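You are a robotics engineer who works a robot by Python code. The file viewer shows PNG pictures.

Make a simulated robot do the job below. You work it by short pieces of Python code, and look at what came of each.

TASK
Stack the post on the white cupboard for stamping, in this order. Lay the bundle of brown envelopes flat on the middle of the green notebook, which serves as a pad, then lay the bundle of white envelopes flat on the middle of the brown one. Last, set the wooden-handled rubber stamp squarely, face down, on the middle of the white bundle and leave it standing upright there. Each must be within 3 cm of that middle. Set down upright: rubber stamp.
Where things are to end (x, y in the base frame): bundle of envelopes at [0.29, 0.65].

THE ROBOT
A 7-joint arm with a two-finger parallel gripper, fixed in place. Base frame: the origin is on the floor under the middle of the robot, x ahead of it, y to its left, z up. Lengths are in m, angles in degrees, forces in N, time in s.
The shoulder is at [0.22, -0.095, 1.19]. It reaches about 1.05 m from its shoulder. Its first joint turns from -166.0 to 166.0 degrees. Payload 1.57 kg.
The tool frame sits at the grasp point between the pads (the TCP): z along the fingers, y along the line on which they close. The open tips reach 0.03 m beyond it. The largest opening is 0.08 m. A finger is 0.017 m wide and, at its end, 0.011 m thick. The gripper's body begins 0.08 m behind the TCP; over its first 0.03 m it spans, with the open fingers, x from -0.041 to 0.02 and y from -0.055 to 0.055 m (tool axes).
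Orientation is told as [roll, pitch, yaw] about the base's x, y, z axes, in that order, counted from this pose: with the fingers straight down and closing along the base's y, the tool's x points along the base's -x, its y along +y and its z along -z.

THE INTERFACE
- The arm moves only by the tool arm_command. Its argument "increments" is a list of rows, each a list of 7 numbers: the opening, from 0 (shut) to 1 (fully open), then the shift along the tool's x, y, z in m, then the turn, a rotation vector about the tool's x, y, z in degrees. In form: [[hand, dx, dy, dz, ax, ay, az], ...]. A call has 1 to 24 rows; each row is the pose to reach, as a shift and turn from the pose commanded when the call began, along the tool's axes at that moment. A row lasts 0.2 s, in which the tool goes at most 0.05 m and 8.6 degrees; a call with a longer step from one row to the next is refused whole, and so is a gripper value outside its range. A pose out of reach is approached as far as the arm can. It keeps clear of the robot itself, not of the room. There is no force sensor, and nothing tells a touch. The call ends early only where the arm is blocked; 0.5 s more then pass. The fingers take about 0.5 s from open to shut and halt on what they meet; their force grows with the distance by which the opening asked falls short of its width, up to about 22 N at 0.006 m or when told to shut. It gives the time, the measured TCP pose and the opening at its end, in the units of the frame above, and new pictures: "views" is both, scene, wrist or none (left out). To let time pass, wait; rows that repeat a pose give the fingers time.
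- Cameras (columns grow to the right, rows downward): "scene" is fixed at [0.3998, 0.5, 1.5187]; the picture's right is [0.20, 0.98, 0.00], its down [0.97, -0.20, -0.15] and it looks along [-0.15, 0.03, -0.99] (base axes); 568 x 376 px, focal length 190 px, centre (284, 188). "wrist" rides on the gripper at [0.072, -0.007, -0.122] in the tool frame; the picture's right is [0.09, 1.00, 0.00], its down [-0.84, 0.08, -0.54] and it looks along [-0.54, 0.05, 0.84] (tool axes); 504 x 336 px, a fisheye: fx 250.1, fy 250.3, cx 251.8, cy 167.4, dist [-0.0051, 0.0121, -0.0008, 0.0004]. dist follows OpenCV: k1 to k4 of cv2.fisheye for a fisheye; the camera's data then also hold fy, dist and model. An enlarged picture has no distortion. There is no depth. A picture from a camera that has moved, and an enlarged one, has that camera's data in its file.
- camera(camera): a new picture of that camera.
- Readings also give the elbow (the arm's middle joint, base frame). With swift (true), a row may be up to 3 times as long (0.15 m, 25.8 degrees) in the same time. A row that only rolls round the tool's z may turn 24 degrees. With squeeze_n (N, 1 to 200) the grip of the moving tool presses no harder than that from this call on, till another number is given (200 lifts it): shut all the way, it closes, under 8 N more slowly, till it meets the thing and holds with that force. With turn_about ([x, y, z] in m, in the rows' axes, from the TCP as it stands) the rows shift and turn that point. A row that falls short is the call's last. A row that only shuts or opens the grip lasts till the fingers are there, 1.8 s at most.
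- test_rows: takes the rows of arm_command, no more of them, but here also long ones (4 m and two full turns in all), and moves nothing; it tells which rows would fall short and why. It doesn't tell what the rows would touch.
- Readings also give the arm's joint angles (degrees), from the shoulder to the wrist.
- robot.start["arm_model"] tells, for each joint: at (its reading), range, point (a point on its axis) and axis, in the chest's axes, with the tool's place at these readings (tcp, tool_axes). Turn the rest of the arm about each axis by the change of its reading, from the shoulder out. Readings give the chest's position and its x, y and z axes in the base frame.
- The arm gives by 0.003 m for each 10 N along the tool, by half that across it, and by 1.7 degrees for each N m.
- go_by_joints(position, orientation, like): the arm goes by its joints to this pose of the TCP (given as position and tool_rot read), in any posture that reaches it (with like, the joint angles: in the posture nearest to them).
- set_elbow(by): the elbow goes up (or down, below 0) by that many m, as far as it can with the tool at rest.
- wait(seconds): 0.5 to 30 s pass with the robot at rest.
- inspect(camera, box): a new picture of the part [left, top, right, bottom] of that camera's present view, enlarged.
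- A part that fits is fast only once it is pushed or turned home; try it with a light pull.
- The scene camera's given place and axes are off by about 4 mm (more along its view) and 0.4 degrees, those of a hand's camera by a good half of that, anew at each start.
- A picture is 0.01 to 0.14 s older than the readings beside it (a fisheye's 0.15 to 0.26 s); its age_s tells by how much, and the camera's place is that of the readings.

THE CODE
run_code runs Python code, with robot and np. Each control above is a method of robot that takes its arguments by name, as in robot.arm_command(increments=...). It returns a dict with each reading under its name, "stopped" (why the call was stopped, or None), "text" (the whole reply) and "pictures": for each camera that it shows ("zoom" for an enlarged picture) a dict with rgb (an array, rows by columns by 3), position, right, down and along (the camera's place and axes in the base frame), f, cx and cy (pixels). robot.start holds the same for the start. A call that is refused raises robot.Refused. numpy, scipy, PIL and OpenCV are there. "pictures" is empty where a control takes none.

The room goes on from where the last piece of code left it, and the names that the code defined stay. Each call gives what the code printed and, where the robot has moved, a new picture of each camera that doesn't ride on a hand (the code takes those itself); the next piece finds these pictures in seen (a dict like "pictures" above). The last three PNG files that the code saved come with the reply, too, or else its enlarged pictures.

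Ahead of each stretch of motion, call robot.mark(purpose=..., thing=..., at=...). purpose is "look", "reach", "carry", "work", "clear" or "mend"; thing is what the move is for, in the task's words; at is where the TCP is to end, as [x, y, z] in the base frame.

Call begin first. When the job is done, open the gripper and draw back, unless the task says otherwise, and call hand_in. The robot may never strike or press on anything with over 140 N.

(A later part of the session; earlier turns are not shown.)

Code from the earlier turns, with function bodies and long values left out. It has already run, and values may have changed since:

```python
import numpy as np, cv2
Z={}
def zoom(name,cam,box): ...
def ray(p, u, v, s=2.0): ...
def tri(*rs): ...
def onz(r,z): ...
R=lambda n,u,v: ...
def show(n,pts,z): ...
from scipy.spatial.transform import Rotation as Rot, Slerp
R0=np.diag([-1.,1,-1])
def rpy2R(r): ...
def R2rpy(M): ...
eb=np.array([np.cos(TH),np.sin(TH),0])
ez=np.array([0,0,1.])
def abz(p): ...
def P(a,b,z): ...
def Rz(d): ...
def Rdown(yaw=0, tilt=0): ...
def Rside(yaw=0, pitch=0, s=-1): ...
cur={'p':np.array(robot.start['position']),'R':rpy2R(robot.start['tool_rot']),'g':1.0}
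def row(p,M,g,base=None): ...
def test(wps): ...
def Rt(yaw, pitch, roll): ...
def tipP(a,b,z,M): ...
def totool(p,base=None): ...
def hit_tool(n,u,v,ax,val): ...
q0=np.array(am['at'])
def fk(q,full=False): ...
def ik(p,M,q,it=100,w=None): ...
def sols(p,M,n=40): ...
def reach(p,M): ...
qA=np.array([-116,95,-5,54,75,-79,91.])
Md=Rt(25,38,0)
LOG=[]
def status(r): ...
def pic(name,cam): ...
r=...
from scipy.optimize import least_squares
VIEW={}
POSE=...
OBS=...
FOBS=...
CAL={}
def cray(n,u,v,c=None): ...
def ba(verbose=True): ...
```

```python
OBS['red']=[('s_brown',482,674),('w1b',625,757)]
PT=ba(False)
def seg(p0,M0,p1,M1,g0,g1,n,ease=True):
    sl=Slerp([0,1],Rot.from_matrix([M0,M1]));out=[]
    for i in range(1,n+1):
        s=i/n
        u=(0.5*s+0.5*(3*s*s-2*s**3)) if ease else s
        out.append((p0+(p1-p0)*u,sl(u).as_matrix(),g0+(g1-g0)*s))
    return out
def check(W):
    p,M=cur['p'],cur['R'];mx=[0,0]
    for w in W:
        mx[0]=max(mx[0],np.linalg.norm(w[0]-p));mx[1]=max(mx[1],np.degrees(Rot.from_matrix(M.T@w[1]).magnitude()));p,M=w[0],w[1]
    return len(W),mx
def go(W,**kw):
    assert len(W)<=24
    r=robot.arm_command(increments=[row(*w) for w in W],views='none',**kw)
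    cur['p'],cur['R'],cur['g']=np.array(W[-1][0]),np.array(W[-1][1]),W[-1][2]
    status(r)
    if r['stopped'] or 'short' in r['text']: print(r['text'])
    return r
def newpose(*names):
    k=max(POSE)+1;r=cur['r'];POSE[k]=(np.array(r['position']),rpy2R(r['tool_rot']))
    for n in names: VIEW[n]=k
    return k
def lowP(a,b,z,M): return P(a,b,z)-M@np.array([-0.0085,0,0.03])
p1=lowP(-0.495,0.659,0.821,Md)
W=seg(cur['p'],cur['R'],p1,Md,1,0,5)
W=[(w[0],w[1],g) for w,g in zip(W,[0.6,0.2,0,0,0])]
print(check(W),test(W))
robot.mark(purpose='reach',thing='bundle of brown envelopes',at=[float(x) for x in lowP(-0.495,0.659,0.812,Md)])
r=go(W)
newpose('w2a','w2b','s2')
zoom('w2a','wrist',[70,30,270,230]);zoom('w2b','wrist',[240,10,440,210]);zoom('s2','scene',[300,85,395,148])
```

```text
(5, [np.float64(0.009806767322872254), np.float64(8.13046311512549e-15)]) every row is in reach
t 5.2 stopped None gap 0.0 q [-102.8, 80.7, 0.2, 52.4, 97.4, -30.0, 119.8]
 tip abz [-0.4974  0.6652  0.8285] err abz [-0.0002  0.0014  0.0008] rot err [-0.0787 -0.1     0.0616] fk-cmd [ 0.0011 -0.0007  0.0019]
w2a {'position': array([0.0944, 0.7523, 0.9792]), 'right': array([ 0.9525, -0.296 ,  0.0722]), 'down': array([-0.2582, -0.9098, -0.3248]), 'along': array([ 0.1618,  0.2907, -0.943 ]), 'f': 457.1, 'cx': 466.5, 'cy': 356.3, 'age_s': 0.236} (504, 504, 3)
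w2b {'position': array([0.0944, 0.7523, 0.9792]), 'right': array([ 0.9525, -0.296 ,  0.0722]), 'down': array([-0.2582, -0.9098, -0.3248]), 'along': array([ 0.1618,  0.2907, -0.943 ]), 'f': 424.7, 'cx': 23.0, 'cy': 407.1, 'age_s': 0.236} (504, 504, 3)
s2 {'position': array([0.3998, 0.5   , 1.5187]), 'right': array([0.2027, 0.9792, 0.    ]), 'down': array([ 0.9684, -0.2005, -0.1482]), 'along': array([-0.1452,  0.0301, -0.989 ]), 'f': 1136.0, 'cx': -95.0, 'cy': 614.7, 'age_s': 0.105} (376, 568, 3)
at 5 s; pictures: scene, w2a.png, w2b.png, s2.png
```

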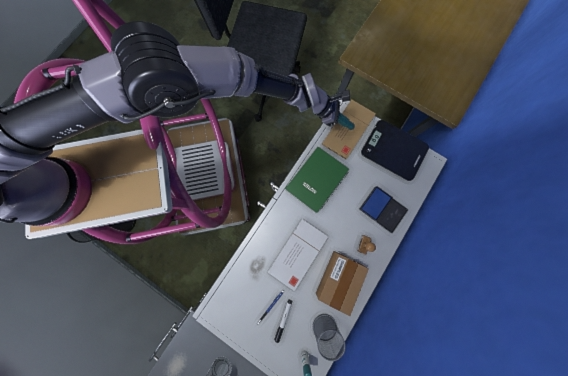

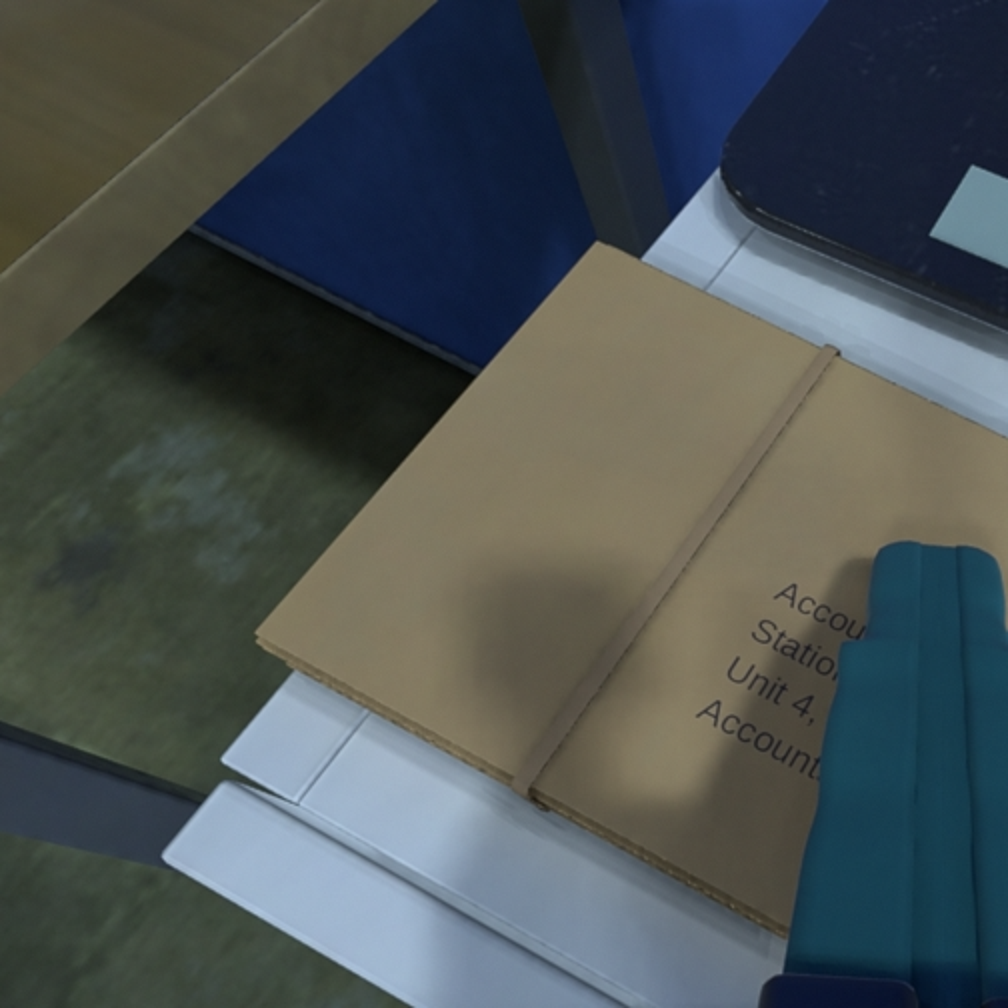

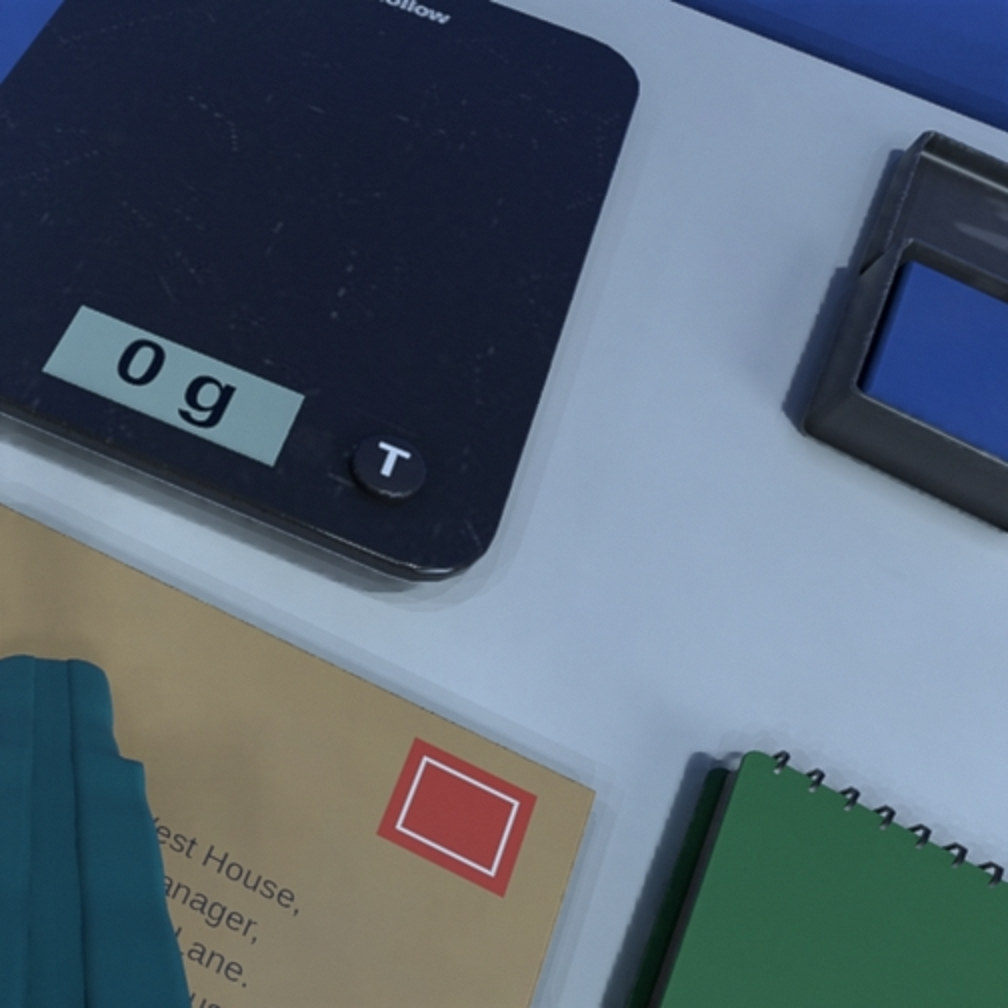

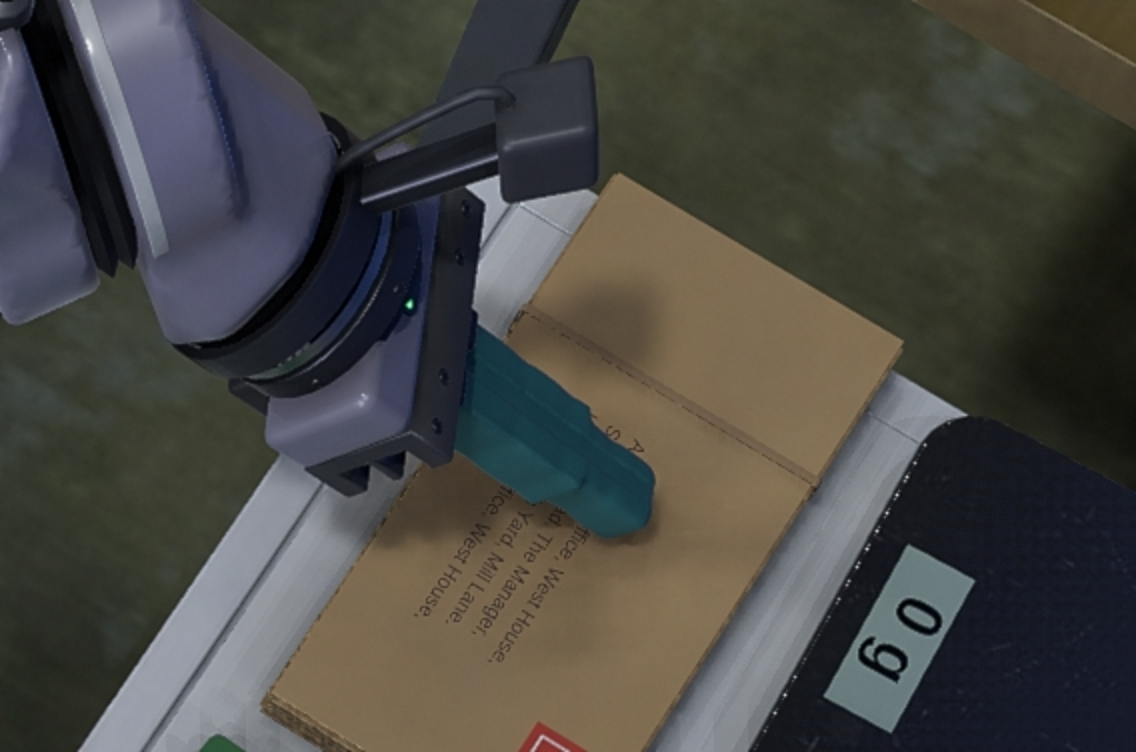

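```python
for n,o in {'bff':('w2a',256,636),'bfb':('w2a',597,240),'bandb':('w2a',833,346),'bandf':('w2a',520,785),'door':('w2a',162,856),'topc':('w2a',221,760),
 'lcd1':('w2b',42,372),'lcd2':('w2b',82,306),'lcd3':('w2b',305,396),'lcd4':('w2b',275,466),'red':('w2b',537,797),'bnb':('w2b',595,792),'n3':('w2b',744,748)}.items(): OBS[n].append(o)
OBS['red2']=[('s_brown',521,609),('w2b',415,737)]
OBS['red3']=[('s_brown',461,574),('w2b',377,834)]
OBS['red4']=[('s_brown',421,639),('w2b',503,897)]
OBS['seam']=[('s_brown',445,110),('w_brown',458,289),('w2a',299,802)]
OBS['door1b']=[('s_brown',457,76),('w_brown',496,253),('w2a',224,781)]
PT=ba()
for k,n in((0,'w_brown'),(1,'w1'),(2,'w2a')):
    print(POSE[k][1].T@(Z[n]['position']-POSE[k][0]),POSE[k][1].T@Z[n]['along'],POSE[k][1].T@Z[n]['right'])
print(totool(Z['w2a']['position']),cur['R'].T@Z['w2a']['along'])
```

```text
cost 25.278085120641812 st [ 0.004  -0.0017 -0.0019] sr [-0.3409 -0.16    0.284 ] wt [-0.0027  0.0006  0.0043] wr [-0.115  -0.1973  0.2087] fin [-0.0001 -0.0004  0.0004 -0.0006]
0 [ 0.0002 -0.0001  0.0002] [ 0.0049 -0.0664 -0.0264]
1 [ 0.0005  0.002  -0.0025] [ 0.0058  0.0144 -0.0981]
2 [-0.0024 -0.0006  0.0008] [ 0.0128 -0.0119  0.0459]
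bff [-0.6076  0.6008  0.807 ] sdz 0.0026 [0.3, 1.5, 0.6, 0.4]
bfb [-0.6056  0.7106  0.8112] sdz 0.0024 [0.5, 1.1, 0.7, 0.4]
bnb [-0.3862  0.7123  0.8115] sdz 0.0021 [0.6, 0.8, 0.5]
bandb [-0.5465  0.7125  0.8115] sdz 0.0024 [1.7, 2.0, 0.8, 0.6]
bandf [-0.5473  0.6003  0.8078] sdz 0.0025 [3.0, 0.3, 4.1, 2.0]
door [-0.6029  0.5581  0.7935] sdz 0.0026 [0.4, 0.6, 0.7, 0.6]
topc [-0.6047  0.5779  0.7961] sdz 0.0026 [0.8, 0.2, 0.4, 0.2]
lcd1 [-0.5412  0.7467  0.816 ] sdz 0.0022 [0.1, 2.1, 0.3, 0.6]
lcd2 [-0.5429  0.7708  0.8161] sdz 0.0022 [0.4, 0.6, 0.3, 0.9]
lcd3 [-0.4828  0.7746  0.8161] sdz 0.0021 [0.5, 0.7, 0.4, 0.5]
lcd4 [-0.4811  0.7505  0.8164] sdz 0.0021 [0.1, 0.4, 0.5, 0.6]
red [-0.3975  0.7045  0.8115] sdz 0.0021 [0.6, 0.4, 0.2]
n1 [-0.1546  0.582   0.8088] sdz 0.0024 [0.7, 0.5, 1.6]
n2 [-0.1462  0.7305  0.8106] sdz 0.0027 [1.0, 0.9, 1.6]
n3 [-0.3571  0.7419  0.8095] sdz 0.0021 [1.2, 0.7, 0.5]
wf [-0.0967  0.6977  0.8098] sdz 0.0027 [1.4, 1.8, 1.3]
wb [-0.0974  0.8081  0.8103] sdz 0.0032 [0.0, 0.1]
door2 [-0.1053  0.5613  0.7952] sdz 0.0026 [1.1, 0.8, 1.1]
red2 [-0.426   0.7039  0.8121] sdz 0.0022 [0.8, 0.5]
red3 [-0.4254  0.6792  0.8115] sdz 0.0022 [0.5, 0.3]
red4 [-0.3969  0.6799  0.8107] sdz 0.0022 [0.0, 0.0]
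seam [-0.5875  0.5784  0.7951] sdz 0.0026 [0.7, 0.4, 0.5]
door1b [-0.6027  0.5749  0.7945] sdz 0.0026 [0.3, 0.5, 0.4]
[ 0.0737 -0.0081 -0.1219] [-0.5382  0.0482  0.8414] [0.0904 0.9959 0.0008]
[ 0.072  -0.005  -0.1215] [-0.5406  0.0481  0.8399] [0.0929 0.9957 0.0027]
[ 0.0721 -0.0052 -0.1223] [-0.539   0.0492  0.8408] [0.0926 0.9957 0.0011]
[ 0.0738 -0.0049 -0.1216] [-0.5406  0.0497  0.8398]
at 5 s; pictures: none, as the robot has not moved
```

```python
POSE[1]=(LOG[0][0],LOG[0][1]);POSE[2]=(LOG[1][0],LOG[1][1])
POSE[0]=((np.array(robot.start['position'])+fk(q0)[0])/2,R0.copy())
MT=np.array([0.0722,-0.0066,-0.122])
_al=np.array([-0.5392,0.0486,0.8407]);_ri=np.array([0.092,0.9957,0.0012]);_al/=np.linalg.norm(_al);_ri-=_al*(_ri@_al);_ri/=np.linalg.norm(_ri)
MR=np.column_stack([_ri,np.cross(_al,_ri),_al])
def cray(n,u,v,c=None):
    c=c or CAL
    o,d=R(n,u,v)
    if n[0]=='s':
        return o+c['st'],Rot.from_rotvec(c['sr']).apply(d)
    z=Z[n];dc=np.linalg.solve(np.column_stack([z['right'],z['down'],z['along']]),d)
    k=VIEW[n];p,M=POSE[k];dp=c['dp'].get(k,np.zeros(6))
    M=Rot.from_rotvec(dp[3:]).as_matrix()@M
    d=M@Rot.from_rotvec(c['wr']).apply(MR@dc)
    return p+dp[:3]+M@(MT+c['wt']),d/np.linalg.norm(d)
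def newpose(*names):
    k=max(POSE)+1;POSE[k]=(cur['p'].copy(),cur['R'].copy())
    for n in names: VIEW[n]=k
    return k
LEVEL=[(['bff','bfb','bnb','red','red2','red3','red4'],0.0007),(['lcd1','lcd2','lcd3','lcd4'],0.0003),(['n1','n2','n3'],0.0004),(['door','door2','door1b'],0.0005),(['topc','seam'],0.0005),(['wf','wb'],0.0007)]
PSD={0:0.0012}
def ba(verbose=True,only=None):
    names=list(OBS);ks=sorted(POSE)
    X0=np.array([tri(*[cray(*o) for o in OBS[n]])[0] for n in names])
    def unpack(x):
        c={'st':x[0:3],'sr':x[3:6],'wt':x[6:9],'wr':x[9:12],'fin':x[12:16]}
        c['dp']={k:x[16+6*i:22+6*i] for i,k in enumerate(ks)}
        return c,x[16+6*len(ks):].reshape(-1,3)
    zero={'st':np.zeros(3),'sr':np.zeros(3),'wt':np.zeros(3),'wr':np.zeros(3),'dp':{}}
    base={}
    for o in [o for n in names for o in OBS[n]]+[o for _,o in FOBS]:
        oo,d=cray(*o,zero);base[o]=(oo,d) if o[0][0]=='s' else (None,POSE[VIEW[o[0]]][1].T@d)
    def frames(c):
        F={'s':Rot.from_rotvec(c['sr']).as_matrix(),'w':Rot.from_rotvec(c['wr']).as_matrix()}
        for k in ks: F[k]=(POSE[k][0]+c['dp'][k][:3],Rot.from_rotvec(c['dp'][k][3:]).as_matrix()@POSE[k][1])
        return F
    def ang(o,X,c,F):
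        oo,d=base[o]
        if o[0][0]=='s': oo=oo+c['st'];d=F['s']@d
        else:
            p,M=F[VIEW[o[0]]];oo=p+M@(MT+c['wt']);d=M@(F['w']@d)
        w=X-oo;w=w/np.linalg.norm(w)
        return (w-d)*Z[o[0]]['f']*2/1.5
    def res(x):
        c,X=unpack(x);F=frames(c);D=dict(zip(names,X))
        rr=[c['st']/[0.003,0.003,0.006],c['sr']/np.radians(0.35),MR.T@c['wt']/[0.0016,0.0016,0.004],c['wr']/np.radians(0.22),c['fin']/0.0007]
        for k in ks: rr+=[c['dp'][k][:3]/PSD.get(k,0.0007),c['dp'][k][3:]/np.radians(0.15)]
        for n,Xi in zip(names,X):
            for o in OBS[n]: rr.append(ang(o,Xi,c,F))
        for L,sd in LEVEL:
            zz=np.array([D[n][2] for n in L]);rr.append((zz-zz.mean())/sd)
        f=c['fin']
        for (sx,sy),o in FOBS:
            p,M=F[VIEW[o[0]]];t=np.array([f[0]+sx*(0.0085+f[1]),sy*(0.0401+f[2]),0.03+f[3]])
            rr.append(ang(o,p+M@t,c,F)*0.5)
        return np.concatenate(rr)
    x0=np.r_[np.zeros(16+6*len(ks)),X0.ravel()]
    s=least_squares(res,x0,loss='soft_l1',x_scale=0.001,max_nfev=40)
    c,X=unpack(s.x);CAL.update(c);F=frames(c)
    cov=np.linalg.inv(s.jac.T@s.jac);sd=np.sqrt(np.diag(cov))[16+6*len(ks):].reshape(-1,3)
    if verbose:
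        print('cost',s.cost,'st',c['st'],'sr',np.degrees(c['sr']),'wt',c['wt'],'wr',np.degrees(c['wr']),'fin',c['fin'])
        for k in ks: print(k,abz(c['dp'][k][:3]),np.degrees(c['dp'][k][3:]))
        for n,Xi,sdi in zip(names,X,sd):
            if only is None or n in only: print(n,abz(Xi),'sdz %.4f'%sdi[2],[round(float(np.linalg.norm(ang(o,Xi,c,F))*1.5),1) for o in OBS[n]])
    return dict(zip(names,X))
PT=ba()
```

```text
cost 27.04271514500127 st [ 0.0027 -0.0022 -0.0019] sr [-0.2483 -0.2511  0.3509] wt [-0.0033  0.0002  0.0047] wr [-0.0662 -0.0525  0.0621] fin [ 0.     -0.0004  0.0005 -0.0001]
0 [-0.0001  0.0002  0.0001] [ 0.039   0.0606 -0.0583]
1 [ 0.0001  0.0006 -0.0024] [-0.1338 -0.0114  0.1052]
2 [-0.0003 -0.0008  0.0023] [ 0.0306  0.033  -0.0928]
bff [-0.6059  0.6003  0.8103] sdz 0.0025 [0.7, 2.9, 0.9, 1.0]
bfb [-0.6065  0.7103  0.8113] sdz 0.0024 [0.7, 0.2, 0.6, 0.9]
bnb [-0.387   0.7123  0.8112] sdz 0.0024 [0.4, 0.6, 0.3]
bandb [-0.5473  0.7123  0.8117] sdz 0.0026 [1.7, 1.6, 0.7, 0.5]
bandf [-0.5474  0.6     0.8089] sdz 0.0027 [3.3, 0.6, 3.6, 2.1]
door [-0.6026  0.5581  0.7949] sdz 0.0025 [0.5, 0.9, 0.3, 0.4]
topc [-0.6048  0.5778  0.7967] sdz 0.0026 [0.9, 0.5, 0.5, 0.4]
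lcd1 [-0.542   0.7464  0.8163] sdz 0.0024 [0.4, 1.7, 0.2, 0.7]
lcd2 [-0.5438  0.7706  0.8164] sdz 0.0024 [0.3, 0.3, 0.5, 0.6]
lcd3 [-0.4837  0.7744  0.8164] sdz 0.0024 [0.5, 1.4, 0.5, 0.5]
lcd4 [-0.4819  0.7504  0.8164] sdz 0.0024 [0.2, 0.3, 0.5, 0.5]
red [-0.3983  0.7045  0.8112] sdz 0.0024 [0.8, 0.5, 0.4]
n1 [-0.1556  0.5824  0.8092] sdz 0.0024 [1.8, 1.2, 0.9]
n2 [-0.1471  0.7311  0.8094] sdz 0.0025 [1.4, 1.8, 0.6]
n3 [-0.3579  0.7419  0.8093] sdz 0.0024 [1.5, 1.0, 0.5]
wf [-0.0977  0.6982  0.8094] sdz 0.0027 [0.8, 1.2, 0.8]
wb [-0.0982  0.8086  0.8097] sdz 0.0028 [0.2, 0.7]
door2 [-0.1061  0.5619  0.7949] sdz 0.0025 [0.1, 0.5, 2.0]
red2 [-0.4268  0.704   0.8115] sdz 0.0024 [1.0, 0.7]
red3 [-0.4262  0.6791  0.8112] sdz 0.0024 [0.4, 0.2]
red4 [-0.3977  0.6797  0.8108] sdz 0.0024 [0.5, 0.4]
seam [-0.5871  0.5782  0.7966] sdz 0.0026 [0.5, 0.7, 0.5]
door1b [-0.6028  0.5747  0.795 ] sdz 0.0025 [0.2, 0.9, 0.4]
at 5 s; pictures: none, as the robot has not moved
```

```python
old=Z['w2a']['rgb'].copy();oldb=Z['w2b']['rgb'].copy()
zoom('w3a','wrist',[70,30,270,230])
def flow(a,b,pts):
    a=cv2.cvtColor(a,cv2.COLOR_RGB2GRAY);b=cv2.cvtColor(b,cv2.COLOR_RGB2GRAY)
    p0=(np.array(pts,np.float32)/2).reshape(-1,1,2)
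    p1,st,er=cv2.calcOpticalFlowPyrLK(a,b,p0,None,winSize=(21,21),maxLevel=3)
    return (p1-p0).reshape(-1,2)*2
pa=[(256,636),(597,240),(833,346),(162,856),(221,760)]
print(flow(old,Z['w3a']['rgb'],pa))
r=robot.wait(seconds=0.5);status(r)
zoom('w3a','wrist',[70,30,270,230]);zoom('w3b','wrist',[240,10,440,210])
print(flow(old,Z['w3a']['rgb'],pa))
print(flow(oldb,Z['w3b']['rgb'],[(42,372),(305,396),(537,797),(377,834)]))
import os
for f in('w3a.png','w3b.png'):os.remove(f)
```

```text
w3a {'position': array([0.0944, 0.7523, 0.9792]), 'right': array([ 0.9525, -0.296 ,  0.0722]), 'down': array([-0.2582, -0.9098, -0.3248]), 'along': array([ 0.1618,  0.2907, -0.943 ]), 'f': 457.1, 'cx': 466.5, 'cy': 356.3, 'age_s': 0.236} (504, 504, 3)
[[-0.0809 -0.0026]
 [ 0.0004 -0.0532]
 [-0.032   0.155 ]
 [-0.0713 -0.009 ]
 [-0.0591 -0.0055]]
t 5.7 stopped None gap 0.0 q [-102.8, 80.7, 0.2, 52.4, 97.4, -30.0, 119.8]
 tip abz [-0.4976  0.6651  0.8289] err abz [-0.0004  0.0014  0.0012] rot err [-0.0787 -0.1     0.0616] fk-cmd [ 0.0011 -0.0007  0.0019]
w3a {'position': array([0.0942, 0.7523, 0.9796]), 'right': array([ 0.9525, -0.2958,  0.0723]), 'down': array([-0.258 , -0.9098, -0.3249]), 'along': array([ 0.1618,  0.2909, -0.943 ]), 'f': 457.1, 'cx': 466.5, 'cy': 356.3, 'age_s': 0.212} (504, 504, 3)
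w3b {'position': array([0.0942, 0.7523, 0.9796]), 'right': array([ 0.9525, -0.2958,  0.0723]), 'down': array([-0.258 , -0.9098, -0.3249]), 'along': array([ 0.1618,  0.2909, -0.943 ]), 'f': 424.7, 'cx': 23.0, 'cy': 407.1, 'age_s': 0.212} (504, 504, 3)
[[-15.5245  -1.7057]
 [ -8.9531  -6.0888]
 [ -5.7022  -5.4611]
 [-17.0916   2.1591]
 [-15.663    0.6634]]
[[-4.2995 -5.8225]
 [-1.0791 -5.4215]
 [ 2.0846 -0.5804]
 [ 0.1945 -0.007 ]]
at 6 s; pictures: scene, 083_zoom.png, 085_zoom.png, 086_zoom.png
```

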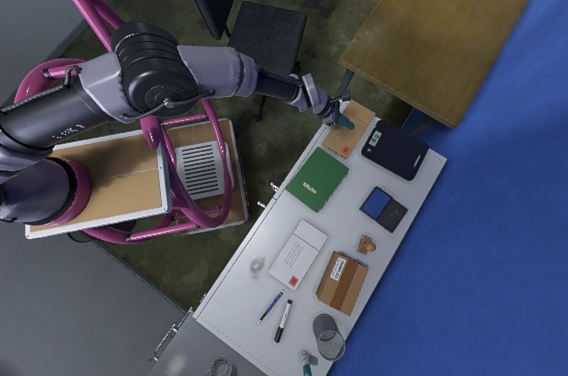

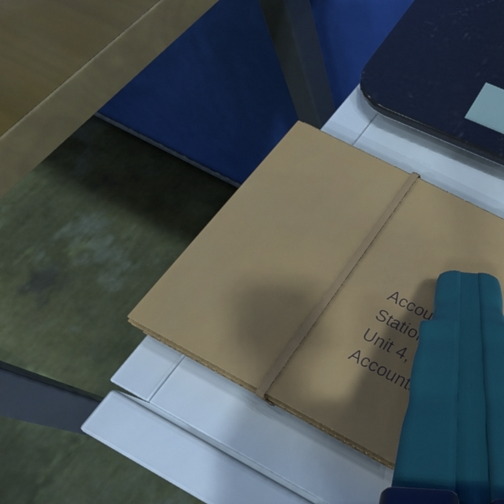

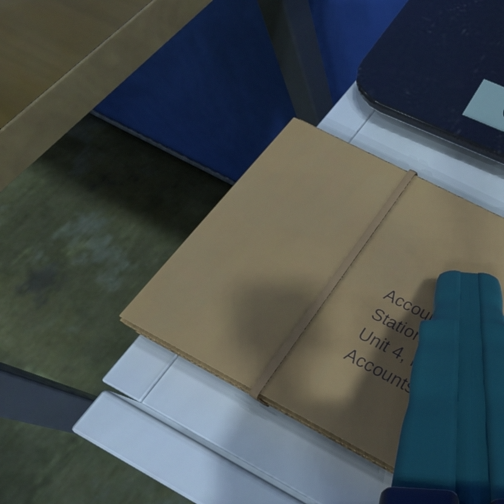

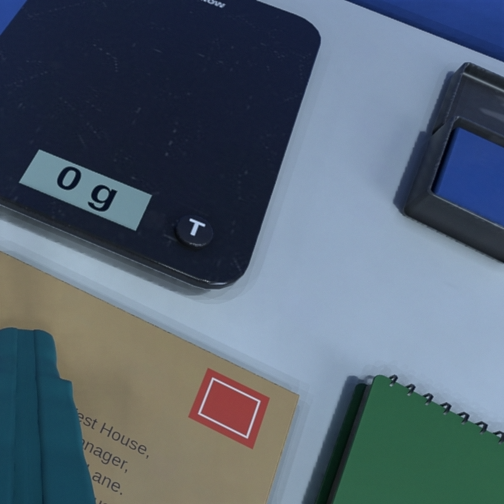

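```python
VIEW['w3a']=2;VIEW['w3b']=2
for n in OBS:
    for i,o in enumerate(OBS[n]):
        if o[0] in('w2a','w2b'):
            nn=o[0].replace('2','3');f=flow(Z[o[0]]['rgb'],Z[nn]['rgb'],[o[1:]])[0]
            OBS[n][i]=(nn,float(o[1]+f[0]),float(o[2]+f[1]))
PSD[1]=0.0012
PT=ba()
```

```text
cost 21.935263806833248 st [ 0.0021 -0.002  -0.0027] sr [-0.2304 -0.2251  0.3734] wt [-0.0034  0.0002  0.0048] wr [-0.0718 -0.0512  0.0488] fin [ 0.0001 -0.0004  0.0004 -0.0001]
0 [-0.0003  0.0002  0.0002] [ 0.0431  0.07   -0.0446]
1 [-0.0002  0.0002 -0.0021] [-0.137   0.0075  0.1195]
2 [ 0.     -0.0001  0.0004] [ 0.0257  0.0161 -0.109 ]
bff [-0.606   0.5999  0.8108] sdz 0.0017 [0.6, 2.9, 0.9, 0.9]
bfb [-0.6066  0.7097  0.8118] sdz 0.0016 [0.6, 0.2, 0.7, 1.1]
bnb [-0.3874  0.7118  0.8118] sdz 0.0015 [0.5, 0.6, 0.3]
bandb [-0.5474  0.7117  0.8123] sdz 0.0018 [1.8, 1.7, 0.6, 0.7]
bandf [-0.5475  0.5995  0.8096] sdz 0.0020 [3.4, 0.7, 3.3, 2.0]
door [-0.6026  0.5577  0.7955] sdz 0.0017 [0.4, 0.9, 0.2, 0.2]
topc [-0.6048  0.5774  0.7973] sdz 0.0018 [0.9, 0.5, 0.7, 0.5]
lcd1 [-0.5422  0.7458  0.8169] sdz 0.0015 [0.4, 1.8, 0.3, 0.8]
lcd2 [-0.544   0.7699  0.8169] sdz 0.0015 [0.3, 0.3, 0.4, 0.6]
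lcd3 [-0.484   0.7737  0.8169] sdz 0.0015 [0.4, 1.4, 0.5, 0.5]
lcd4 [-0.4822  0.7498  0.8169] sdz 0.0015 [0.1, 0.4, 0.5, 0.5]
red [-0.3987  0.7039  0.8117] sdz 0.0015 [0.8, 0.5, 0.4]
n1 [-0.1563  0.5822  0.8097] sdz 0.0016 [1.8, 1.2, 0.9]
n2 [-0.1479  0.7306  0.81  ] sdz 0.0016 [1.4, 1.8, 0.6]
n3 [-0.3584  0.7413  0.8099] sdz 0.0015 [1.5, 0.8, 0.5]
wf [-0.0986  0.6977  0.81  ] sdz 0.0019 [0.7, 1.2, 0.8]
wb [-0.0992  0.8079  0.8102] sdz 0.0020 [0.1, 0.7]
door2 [-0.1069  0.5617  0.7955] sdz 0.0017 [0.2, 0.5, 2.0]
red2 [-0.4271  0.7034  0.812 ] sdz 0.0015 [0.9, 0.6]
red3 [-0.4265  0.6786  0.8117] sdz 0.0015 [0.3, 0.2]
red4 [-0.3981  0.6792  0.8113] sdz 0.0015 [0.6, 0.4]
seam [-0.5872  0.5778  0.7972] sdz 0.0018 [0.5, 0.6, 0.4]
door1b [-0.6028  0.5743  0.7956] sdz 0.0017 [0.3, 0.9, 0.5]
at 6 s; pictures: none, as the robot has not moved
```

```python
def seg(p0,M0,p1,M1,g0,g1,n,ease=1.0):
    sl=Slerp([0,1],Rot.from_matrix([M0,M1]));out=[]
    for i in range(1,n+1):
        s=i/n
        u=(1-ease)*s+ease*(3*s*s-2*s**3)
        out.append((p0+(p1-p0)*u,sl(u).as_matrix(),g0+(g1-g0)*s))
    return out
pa_=lowP(-0.495,0.659,0.809,Md);pb_=lowP(-0.495,0.587,0.809,Md)
W=seg(cur['p'],Md,pa_,Md,0,0,3,0.5)+seg(pa_,Md,pb_,Md,0,0,9,1.0)
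print(check(W),test(W))
robot.mark(purpose='work',thing='bundle of brown envelopes',at=[float(x) for x in pb_])
r=go(W)
newpose('w4','w4a','s4')
pic('w4','wrist');zoom('s4','scene',[285,85,390,170])
```

```text
(12, [np.float64(0.011950617283950707), 0]) every row is in reach
t 8.5 stopped None gap 0.0 q [-109.6, 77.2, -3.3, 63.2, 90.4, -32.9, 136.7]
 tip abz [-0.4974  0.5935  0.8198] err abz [-0.0002  0.0015  0.0038] rot err [-0.2    0.6    0.001] fk-cmd [0.0002 0.0001 0.0051]
s4 {'position': array([0.3998, 0.5   , 1.5187]), 'right': array([0.2027, 0.9792, 0.    ]), 'down': array([ 0.9684, -0.2005, -0.1482]), 'along': array([-0.1452,  0.0301, -0.989 ]), 'f': 842.0, 'cx': 47.3, 'cy': 455.6, 'age_s': 0.068} (376, 568, 3)
at 9 s; pictures: scene, w4.png, s4.png
```

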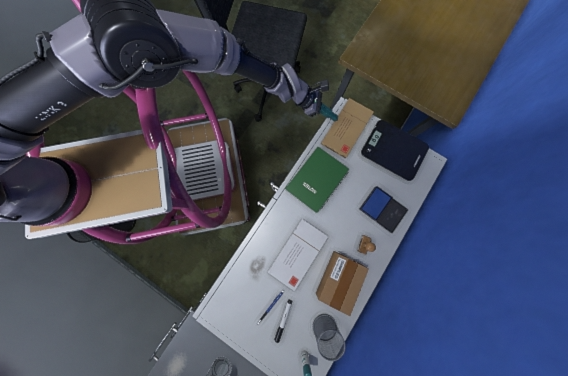

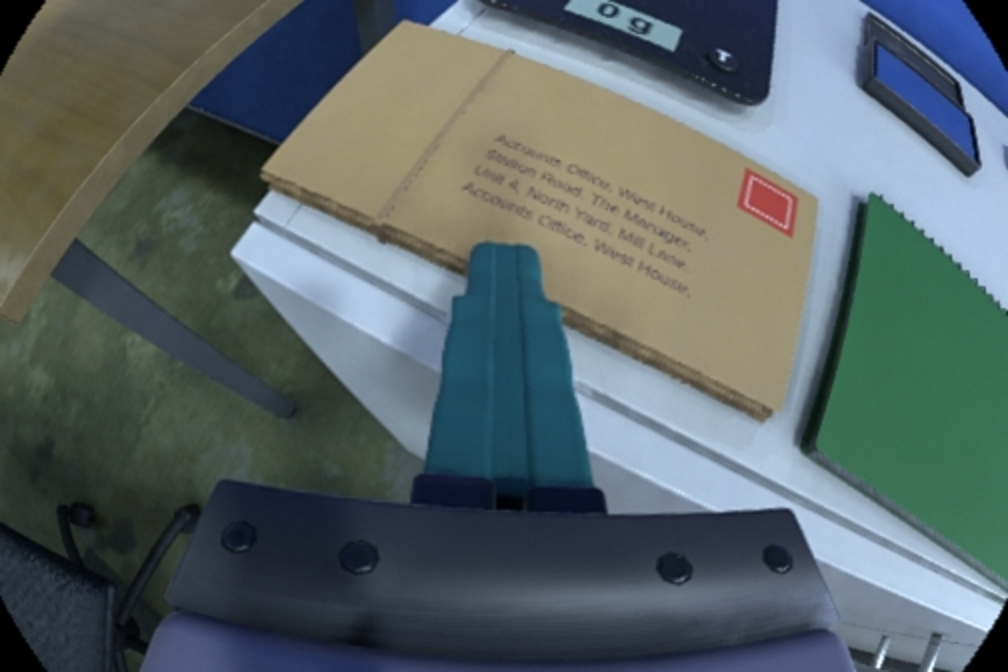

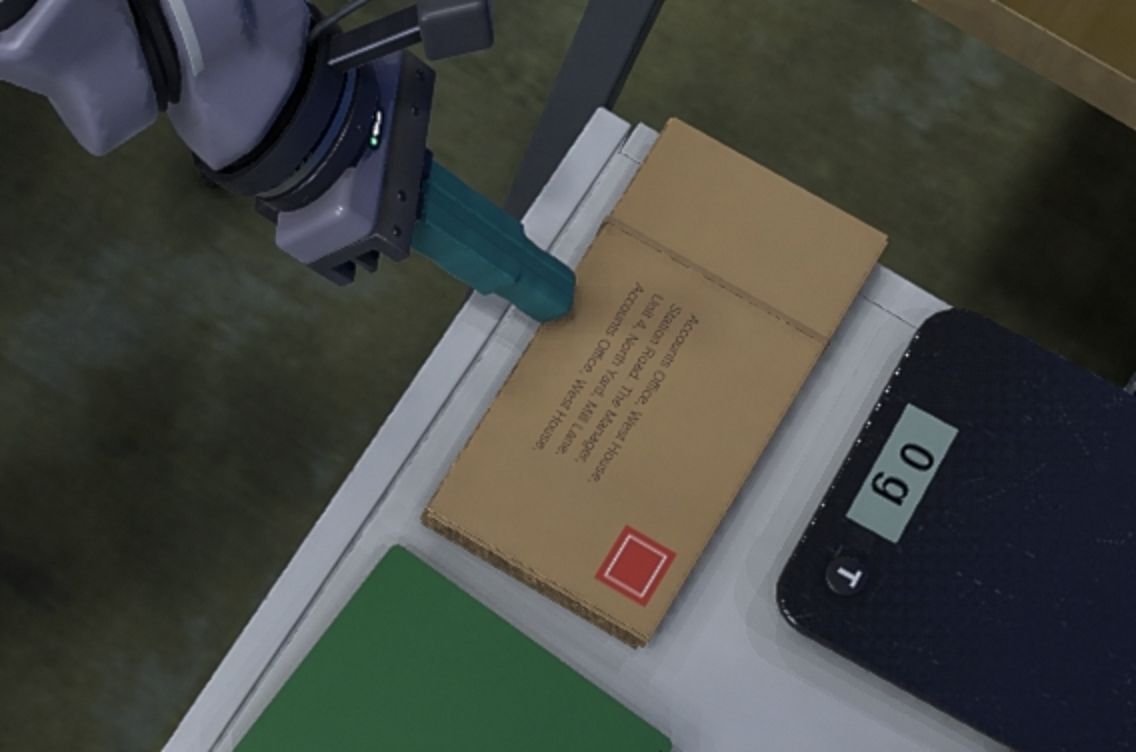

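```python
def C(n,u,v,z): return abz(onz(cray(n,u,v),z))
print([C('s4',*p,0.8118) for p in [(672,117),(888,238),(649,640),(425,510)]])
print([C('w4',*p,0.8118) for p in [(405,20),(818,199),(773,409),(262,169)]])
print('scale',[C('w3b',*p,0.810) for p in [(0,420),(200,500),(400,577)]],[C('s4',*p,0.814) for p in [(912,330),(845,460),(780,585)]])
qc=np.array(cur['r']['joint angles'])
for yaw in (30,35,40,45,50,55):
    o=[]
    for pit in (40,45,50,55,60):
        M=Rt(yaw,pit,0);p=lowP(-0.487,0.72,0.801,M)
        w=p-0.225*M[:,2]
        o.append(round(float(np.linalg.norm(w-np.array([0.2204,-0.0954,1.19]))),3))
    print(yaw,o)
for yaw,pit in [(35,45),(40,45),(40,50),(45,50),(45,55),(50,55)]:
    M=Rt(yaw,pit,0);p=lowP(-0.487,0.72,0.801,M)
    W=[(cur['p']+0.02*ez,Md,0),(p+0.03*ez,M,0),(p,M,0),(p-0.075*eb,M,0)]
    print(yaw,pit,np.round(ik(p,M,qc)[0]),test(W))
```

```text
[array([-0.6044,  0.5891,  0.8118]), array([-0.6083,  0.6997,  0.8118]), array([-0.3893,  0.7086,  0.8118]), array([-0.3846,  0.5968,  0.8118])]
[array([-0.6056,  0.6917,  0.8118]), array([-0.3939,  0.7005,  0.8118]), array([-0.3922,  0.5953,  0.8118]), array([-0.6022,  0.5864,  0.8118])]
scale [array([-0.5451,  0.7325,  0.81  ]), array([-0.4934,  0.7369,  0.81  ]), array([-0.4436,  0.7418,  0.81  ])] [array([-0.5748,  0.7304,  0.814 ]), array([-0.5059,  0.7367,  0.814 ]), array([-0.4411,  0.7424,  0.814 ])]
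30 [0.801, 0.811, 0.823, 0.836, 0.851]
35 [0.796, 0.806, 0.818, 0.832, 0.848]
40 [0.792, 0.803, 0.815, 0.83, 0.846]
45 [0.79, 0.801, 0.814, 0.828, 0.845]
50 [0.79, 0.8, 0.813, 0.828, 0.845]
55 [0.791, 0.802, 0.815, 0.829, 0.845]
35 45 [-90.  89.  22.  35. 113. -27.  71.] every row is in reach
40 45 [-88.  88.  24.  38. 112. -23.  64.] every row is in reach
40 50 [-87.  93.  36.  28. 122. -34.  48.] every row is in reach
45 50 [-84.  93.  40.  30. 122. -32.  39.] every row is in reach
45 55 [-87.  98.  54.  16. 124. -45.  29.] would fall short: row 3 (row 3: the arm is stretched; short by 0.009 m and 0.0 degrees; another posture of the arm reaches the last pose)
50 55 [-86.  99.  58.  16. 126. -45.  20.] would fall short: row 3 (row 3: the arm is stretched; short by 0.009 m and 0.0 degrees; another posture of the arm reaches the last pose)
at 9 s; pictures: scene
```

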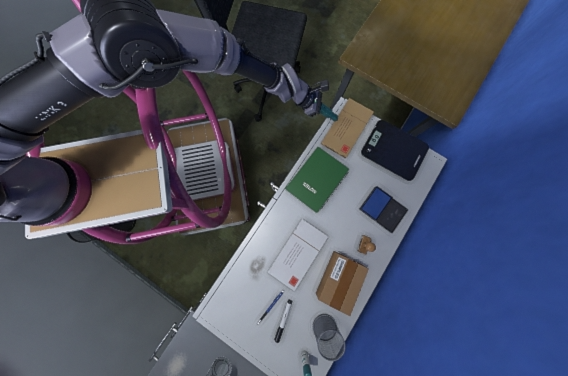

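```python
from scipy.interpolate import CubicSpline, PchipInterpolator
def spline(keys,n,ease=1.0,wr=0.25):
    # keys: list of (p,M,g) starting at the present pose; smooth path through them in n rows
    ps=np.array([k[0] for k in keys]);Ms=[k[1] for k in keys];gs=np.array([k[2] for k in keys],float)
    d=[np.linalg.norm(ps[i+1]-ps[i])+wr*Rot.from_matrix(Ms[i].T@Ms[i+1]).magnitude()+1e-4 for i in range(len(keys)-1)]
    t=np.r_[0,np.cumsum(d)];t/=t[-1]
    ab=abz(ps);f=PchipInterpolator(t,ab)
    rv=np.array([Rot.from_matrix(Ms[0].T@M).as_rotvec() for M in Ms]);fr=PchipInterpolator(t,rv)
    out=[]
    for i in range(1,n+1):
        s=i/n;u=(1-ease)*s+ease*(3*s*s-2*s**3)
        out.append((P(*f(u)),Ms[0]@Rot.from_rotvec(fr(u)).as_matrix(),float(np.clip(np.interp(u,t,gs),0,1))))
    return out
def here(): return (cur['p'].copy(),cur['R'].copy(),cur['g'])
Mh=Rt(35,48,0);Mm=Rt(30,43,0)
keys=[here(),(lowP(-0.495,0.592,0.822,Md),Md,0),(lowP(-0.493,0.66,0.836,Mm),Mm,0),(lowP(-0.4905,0.716,0.826,Mh),Mh,0),(lowP(-0.4905,0.718,0.815,Mh),Mh,0),(lowP(-0.4905,0.718,0.802,Mh),Mh,0)]
W=spline(keys,13)
for w in W: print(abz(w[0]+w[1]@np.array([-0.0085,0,0.03])))
t=test(W);print(check(W),t)
if 'every row' in t:
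    robot.mark(purpose='mend',thing='bundle of brown envelopes',at=[float(x) for x in W[-1][0]])
    r=go(W)
    newpose('w5','w5a','s5')
    zoom('w5a','wrist',[170,50,330,210]);zoom('s5','scene',[300,85,395,148])
```

```text
[-0.495   0.5883  0.8133]
[-0.495   0.5923  0.8222]
[-0.4949  0.6008  0.8269]
[-0.4946  0.614   0.8313]
[-0.4941  0.6313  0.8345]
[-0.4934  0.6501  0.836 ]
[-0.4927  0.6681  0.8357]
[-0.4918  0.6874  0.834 ]
[-0.4909  0.7038  0.8312]
[-0.4905  0.7139  0.8275]
[-0.4905  0.7179  0.8168]
[-0.4905  0.718   0.8059]
[-0.4905  0.718   0.802 ]
(13, [np.float64(0.020292084232622794), np.float64(2.6416963816709247)]) every row is in reach
t 11.5 stopped None gap 0.0 q [-88.8, 91.1, 29.2, 30.6, 118.2, -33.1, 61.4]
 tip abz [-0.4937  0.7243  0.8087] err abz [0.0004 0.0011 0.001 ] rot err [-0.  0.  0.] fk-cmd [ 0.0012 -0.0014  0.0012]
w5a {'position': array([0.1548, 0.8126, 0.9702]), 'right': array([ 0.9916, -0.1138,  0.0619]), 'down': array([-0.1031, -0.9826, -0.1545]), 'along': array([ 0.0783,  0.1468, -0.9861]), 'f': 700.9, 'cx': 257.7, 'cy': 374.5, 'age_s': 0.23} (504, 504, 3)
s5 {'position': array([0.3998, 0.5   , 1.5187]), 'right': array([0.2027, 0.9792, 0.    ]), 'down': array([ 0.9684, -0.2005, -0.1482]), 'along': array([-0.1452,  0.0301, -0.989 ]), 'f': 1136.0, 'cx': -95.0, 'cy': 614.7, 'age_s': 0.065} (376, 568, 3)
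at 12 s; pictures: scene, w5a.png, s5.png
```

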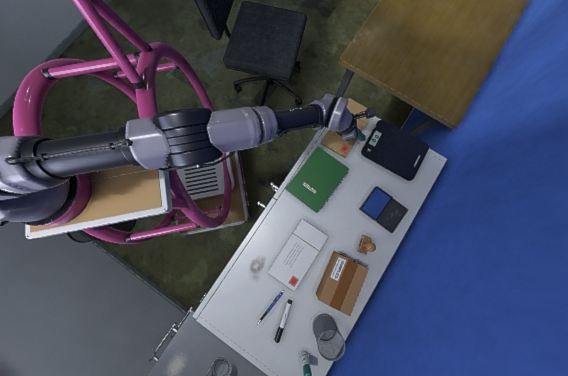

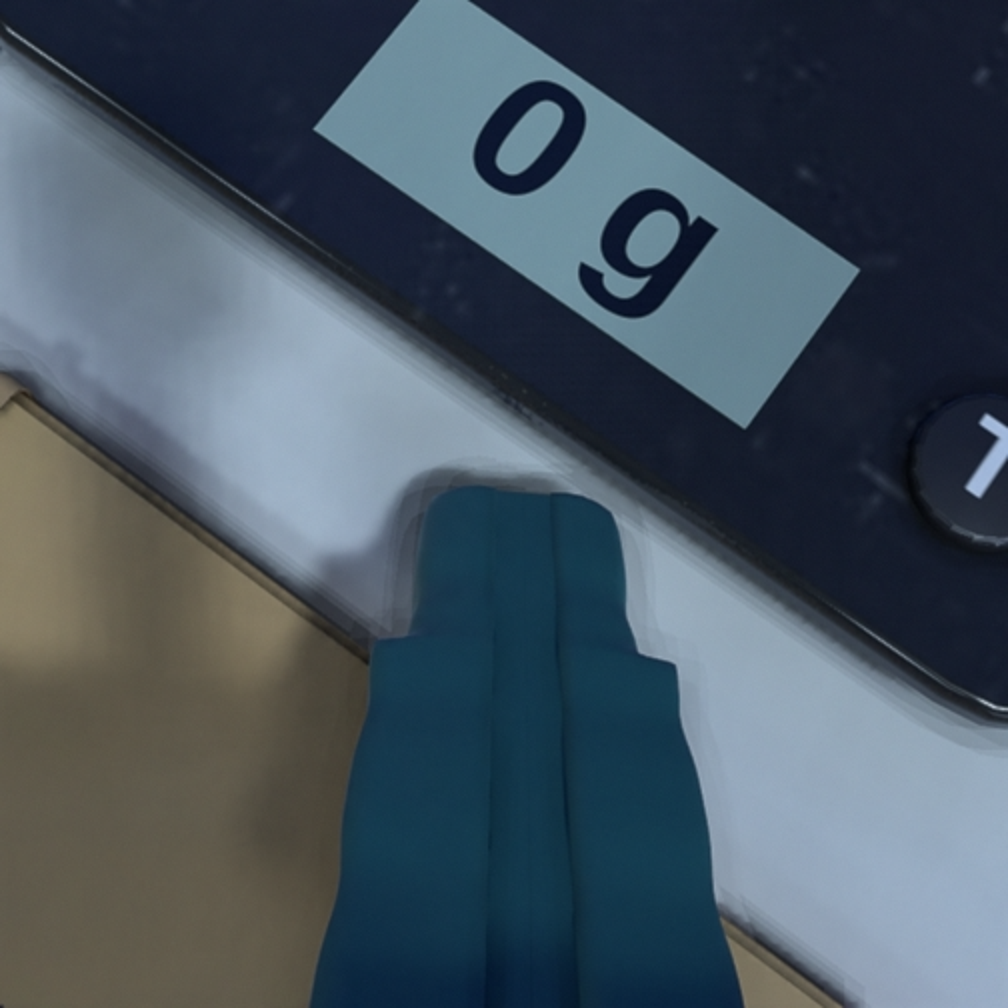

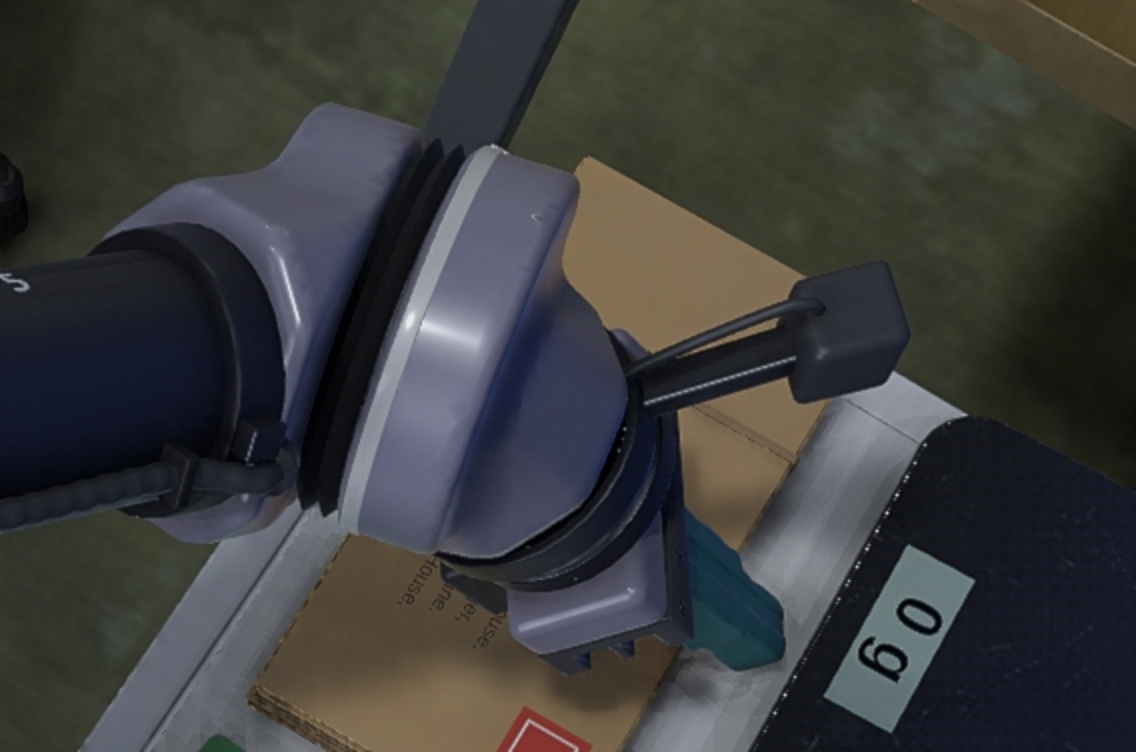

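```python
pb_=lowP(-0.4905,0.656,0.802,Mh)
W=seg(cur['p'],Mh,pb_,Mh,0,0,9,1.0)
print(check(W),test(W))
robot.mark(purpose='work',thing='bundle of brown envelopes',at=[float(x) for x in pb_])
r=go(W)
newpose('w6','w6a','s6')
pic('w6','wrist');zoom('s6','scene',[285,85,390,170])
```

```text
(9, [np.float64(0.010290809327846392), np.float64(3.1300073076679976e-15)]) every row is in reach
t 13.6 stopped None gap 0.0 q [-93.2, 81.4, 15.7, 50.5, 107.3, -26.0, 86.3]
 tip abz [-0.4935  0.6625  0.8096] err abz [0.0006 0.0013 0.0019] rot err [0.0331 0.0001 0.0743] fk-cmd [ 0.0007 -0.001   0.002 ]
s6 {'position': array([0.3998, 0.5   , 1.5187]), 'right': array([0.2027, 0.9792, 0.    ]), 'down': array([ 0.9684, -0.2005, -0.1482]), 'along': array([-0.1452,  0.0301, -0.989 ]), 'f': 842.0, 'cx': 47.3, 'cy': 455.6, 'age_s': 0.096} (376, 568, 3)
at 14 s; pictures: scene, w6.png, s6.png
```

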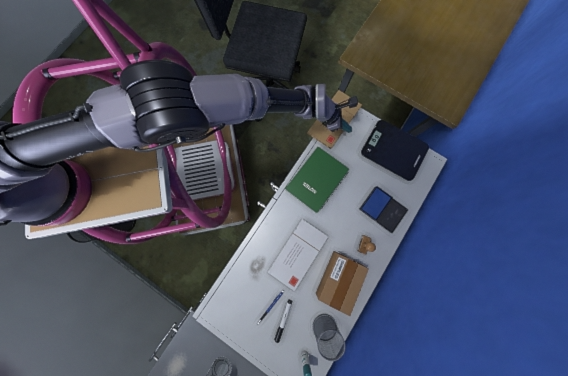

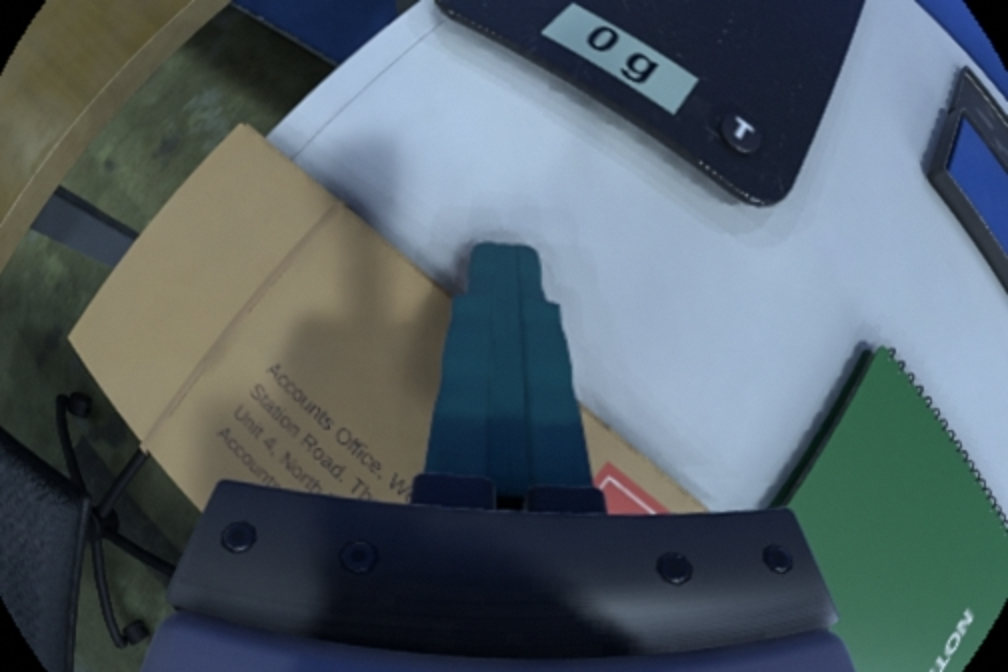

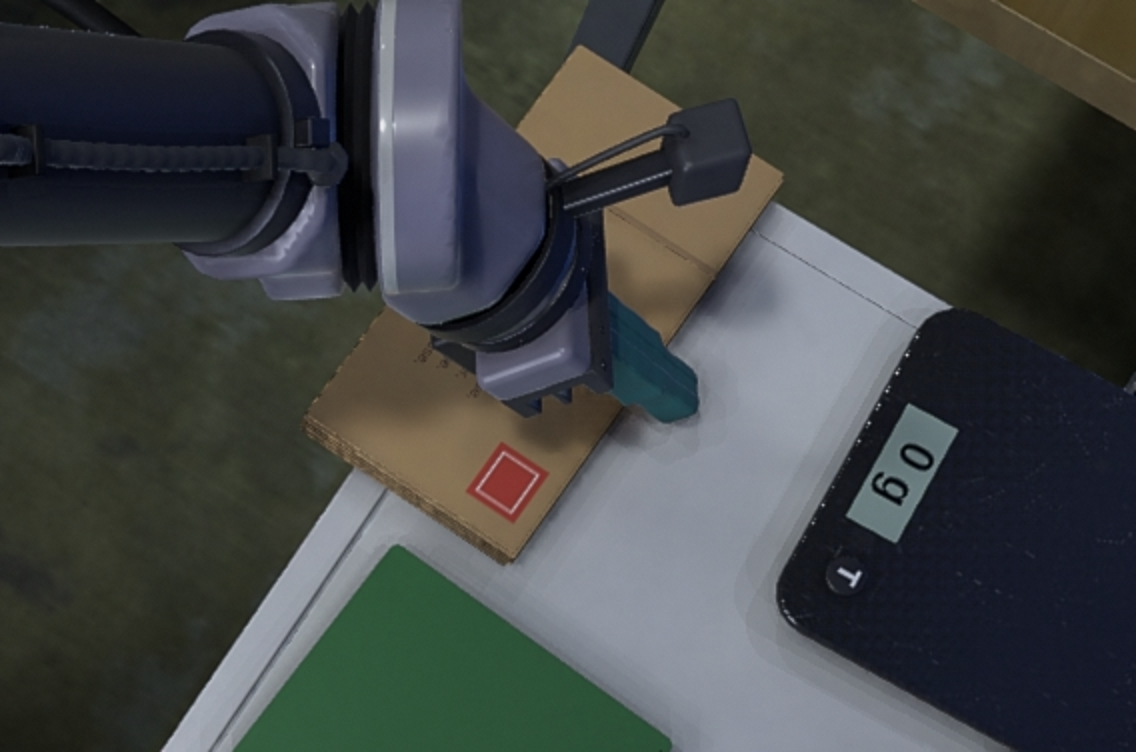

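```python
B2=np.array([C('s6',*p,0.8118) for p in [(580,45),(783,175),(516,556),(305,415)]]);print(B2,B2.mean(0))
print([C('w6',*p,0.8118) for p in [(243,123),(68,338)]])
print('door',[C('s6',*p,0.7955) for p in [(355,469),(163,750)]],'top',[C('s6',*p,0.7973) for p in [(390,492),(215,750)]])
print([tri(cray('s6',*a),cray('w6',*b)) for a,b in [((580,45),(68,338)),((783,175),(243,123))]])
for yaw in(18,20,22,25):
    M2=Rt(yaw,0,-90);g=tipP(-0.495,0.553,0.8045,M2);pre=g-0.045*M2[:,2]
    keys=[here(),(lowP(-0.4905,0.66,0.83,Mh),Mh,0),(tipP(-0.485,0.58,0.87,Rt(28,25,-45)),Rt(28,25,-45),0.3),(pre+0.03*ez,Rt(yaw,5,-85),0.6),(pre,M2,0.6)]
    W=spline(keys,20)
    print(yaw,check(W),test(W+[(g,M2,0.6),(g+0.05*ez,M2,0)]),np.round(ik(g,M2,qA)[0]))
```

```text
[[-0.6114  0.5358  0.8118]
 [-0.6082  0.6452  0.8118]
 [-0.3891  0.6409  0.8118]
 [-0.3919  0.5294  0.8118]] [-0.5002  0.5878  0.8118]
[array([-0.6079,  0.6437,  0.8118]), array([-0.6104,  0.5348,  0.8118])]
door [array([-0.3904,  0.5595,  0.7955]), array([-0.2346,  0.5602,  0.7955])] top [array([-0.3893,  0.5785,  0.7973]), array([-0.247 ,  0.5792,  0.7973])]
[(array([-0.0446,  0.8101,  0.814 ]), [0.0005393520277400734, 0.0005393520277400763]), (array([0.0295, 0.8903, 0.8042]), [0.0003809503042957936, 0.0003809503042958251])]
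18 (20, [np.float64(0.0194320033771331), np.float64(9.719360037719643)]) every row is in reach [-116.   96.   -2.   50.   83.  -82.   86.]
20 (20, [np.float64(0.019423213107633085), np.float64(9.69316411453867)]) every row is in reach [-116.   95.   -3.   52.   81.  -82.   88.]
22 (20, [np.float64(0.01943063199190605), np.float64(9.722953750048816)]) every row is in reach [-116.   95.   -4.   55.   79.  -81.   91.]
25 (20, [np.float64(0.01946939342833908), np.float64(9.784900664583228)]) every row is in reach [-116.   94.   -5.   58.   75.  -80.   94.]
at 14 s; pictures: scene
```

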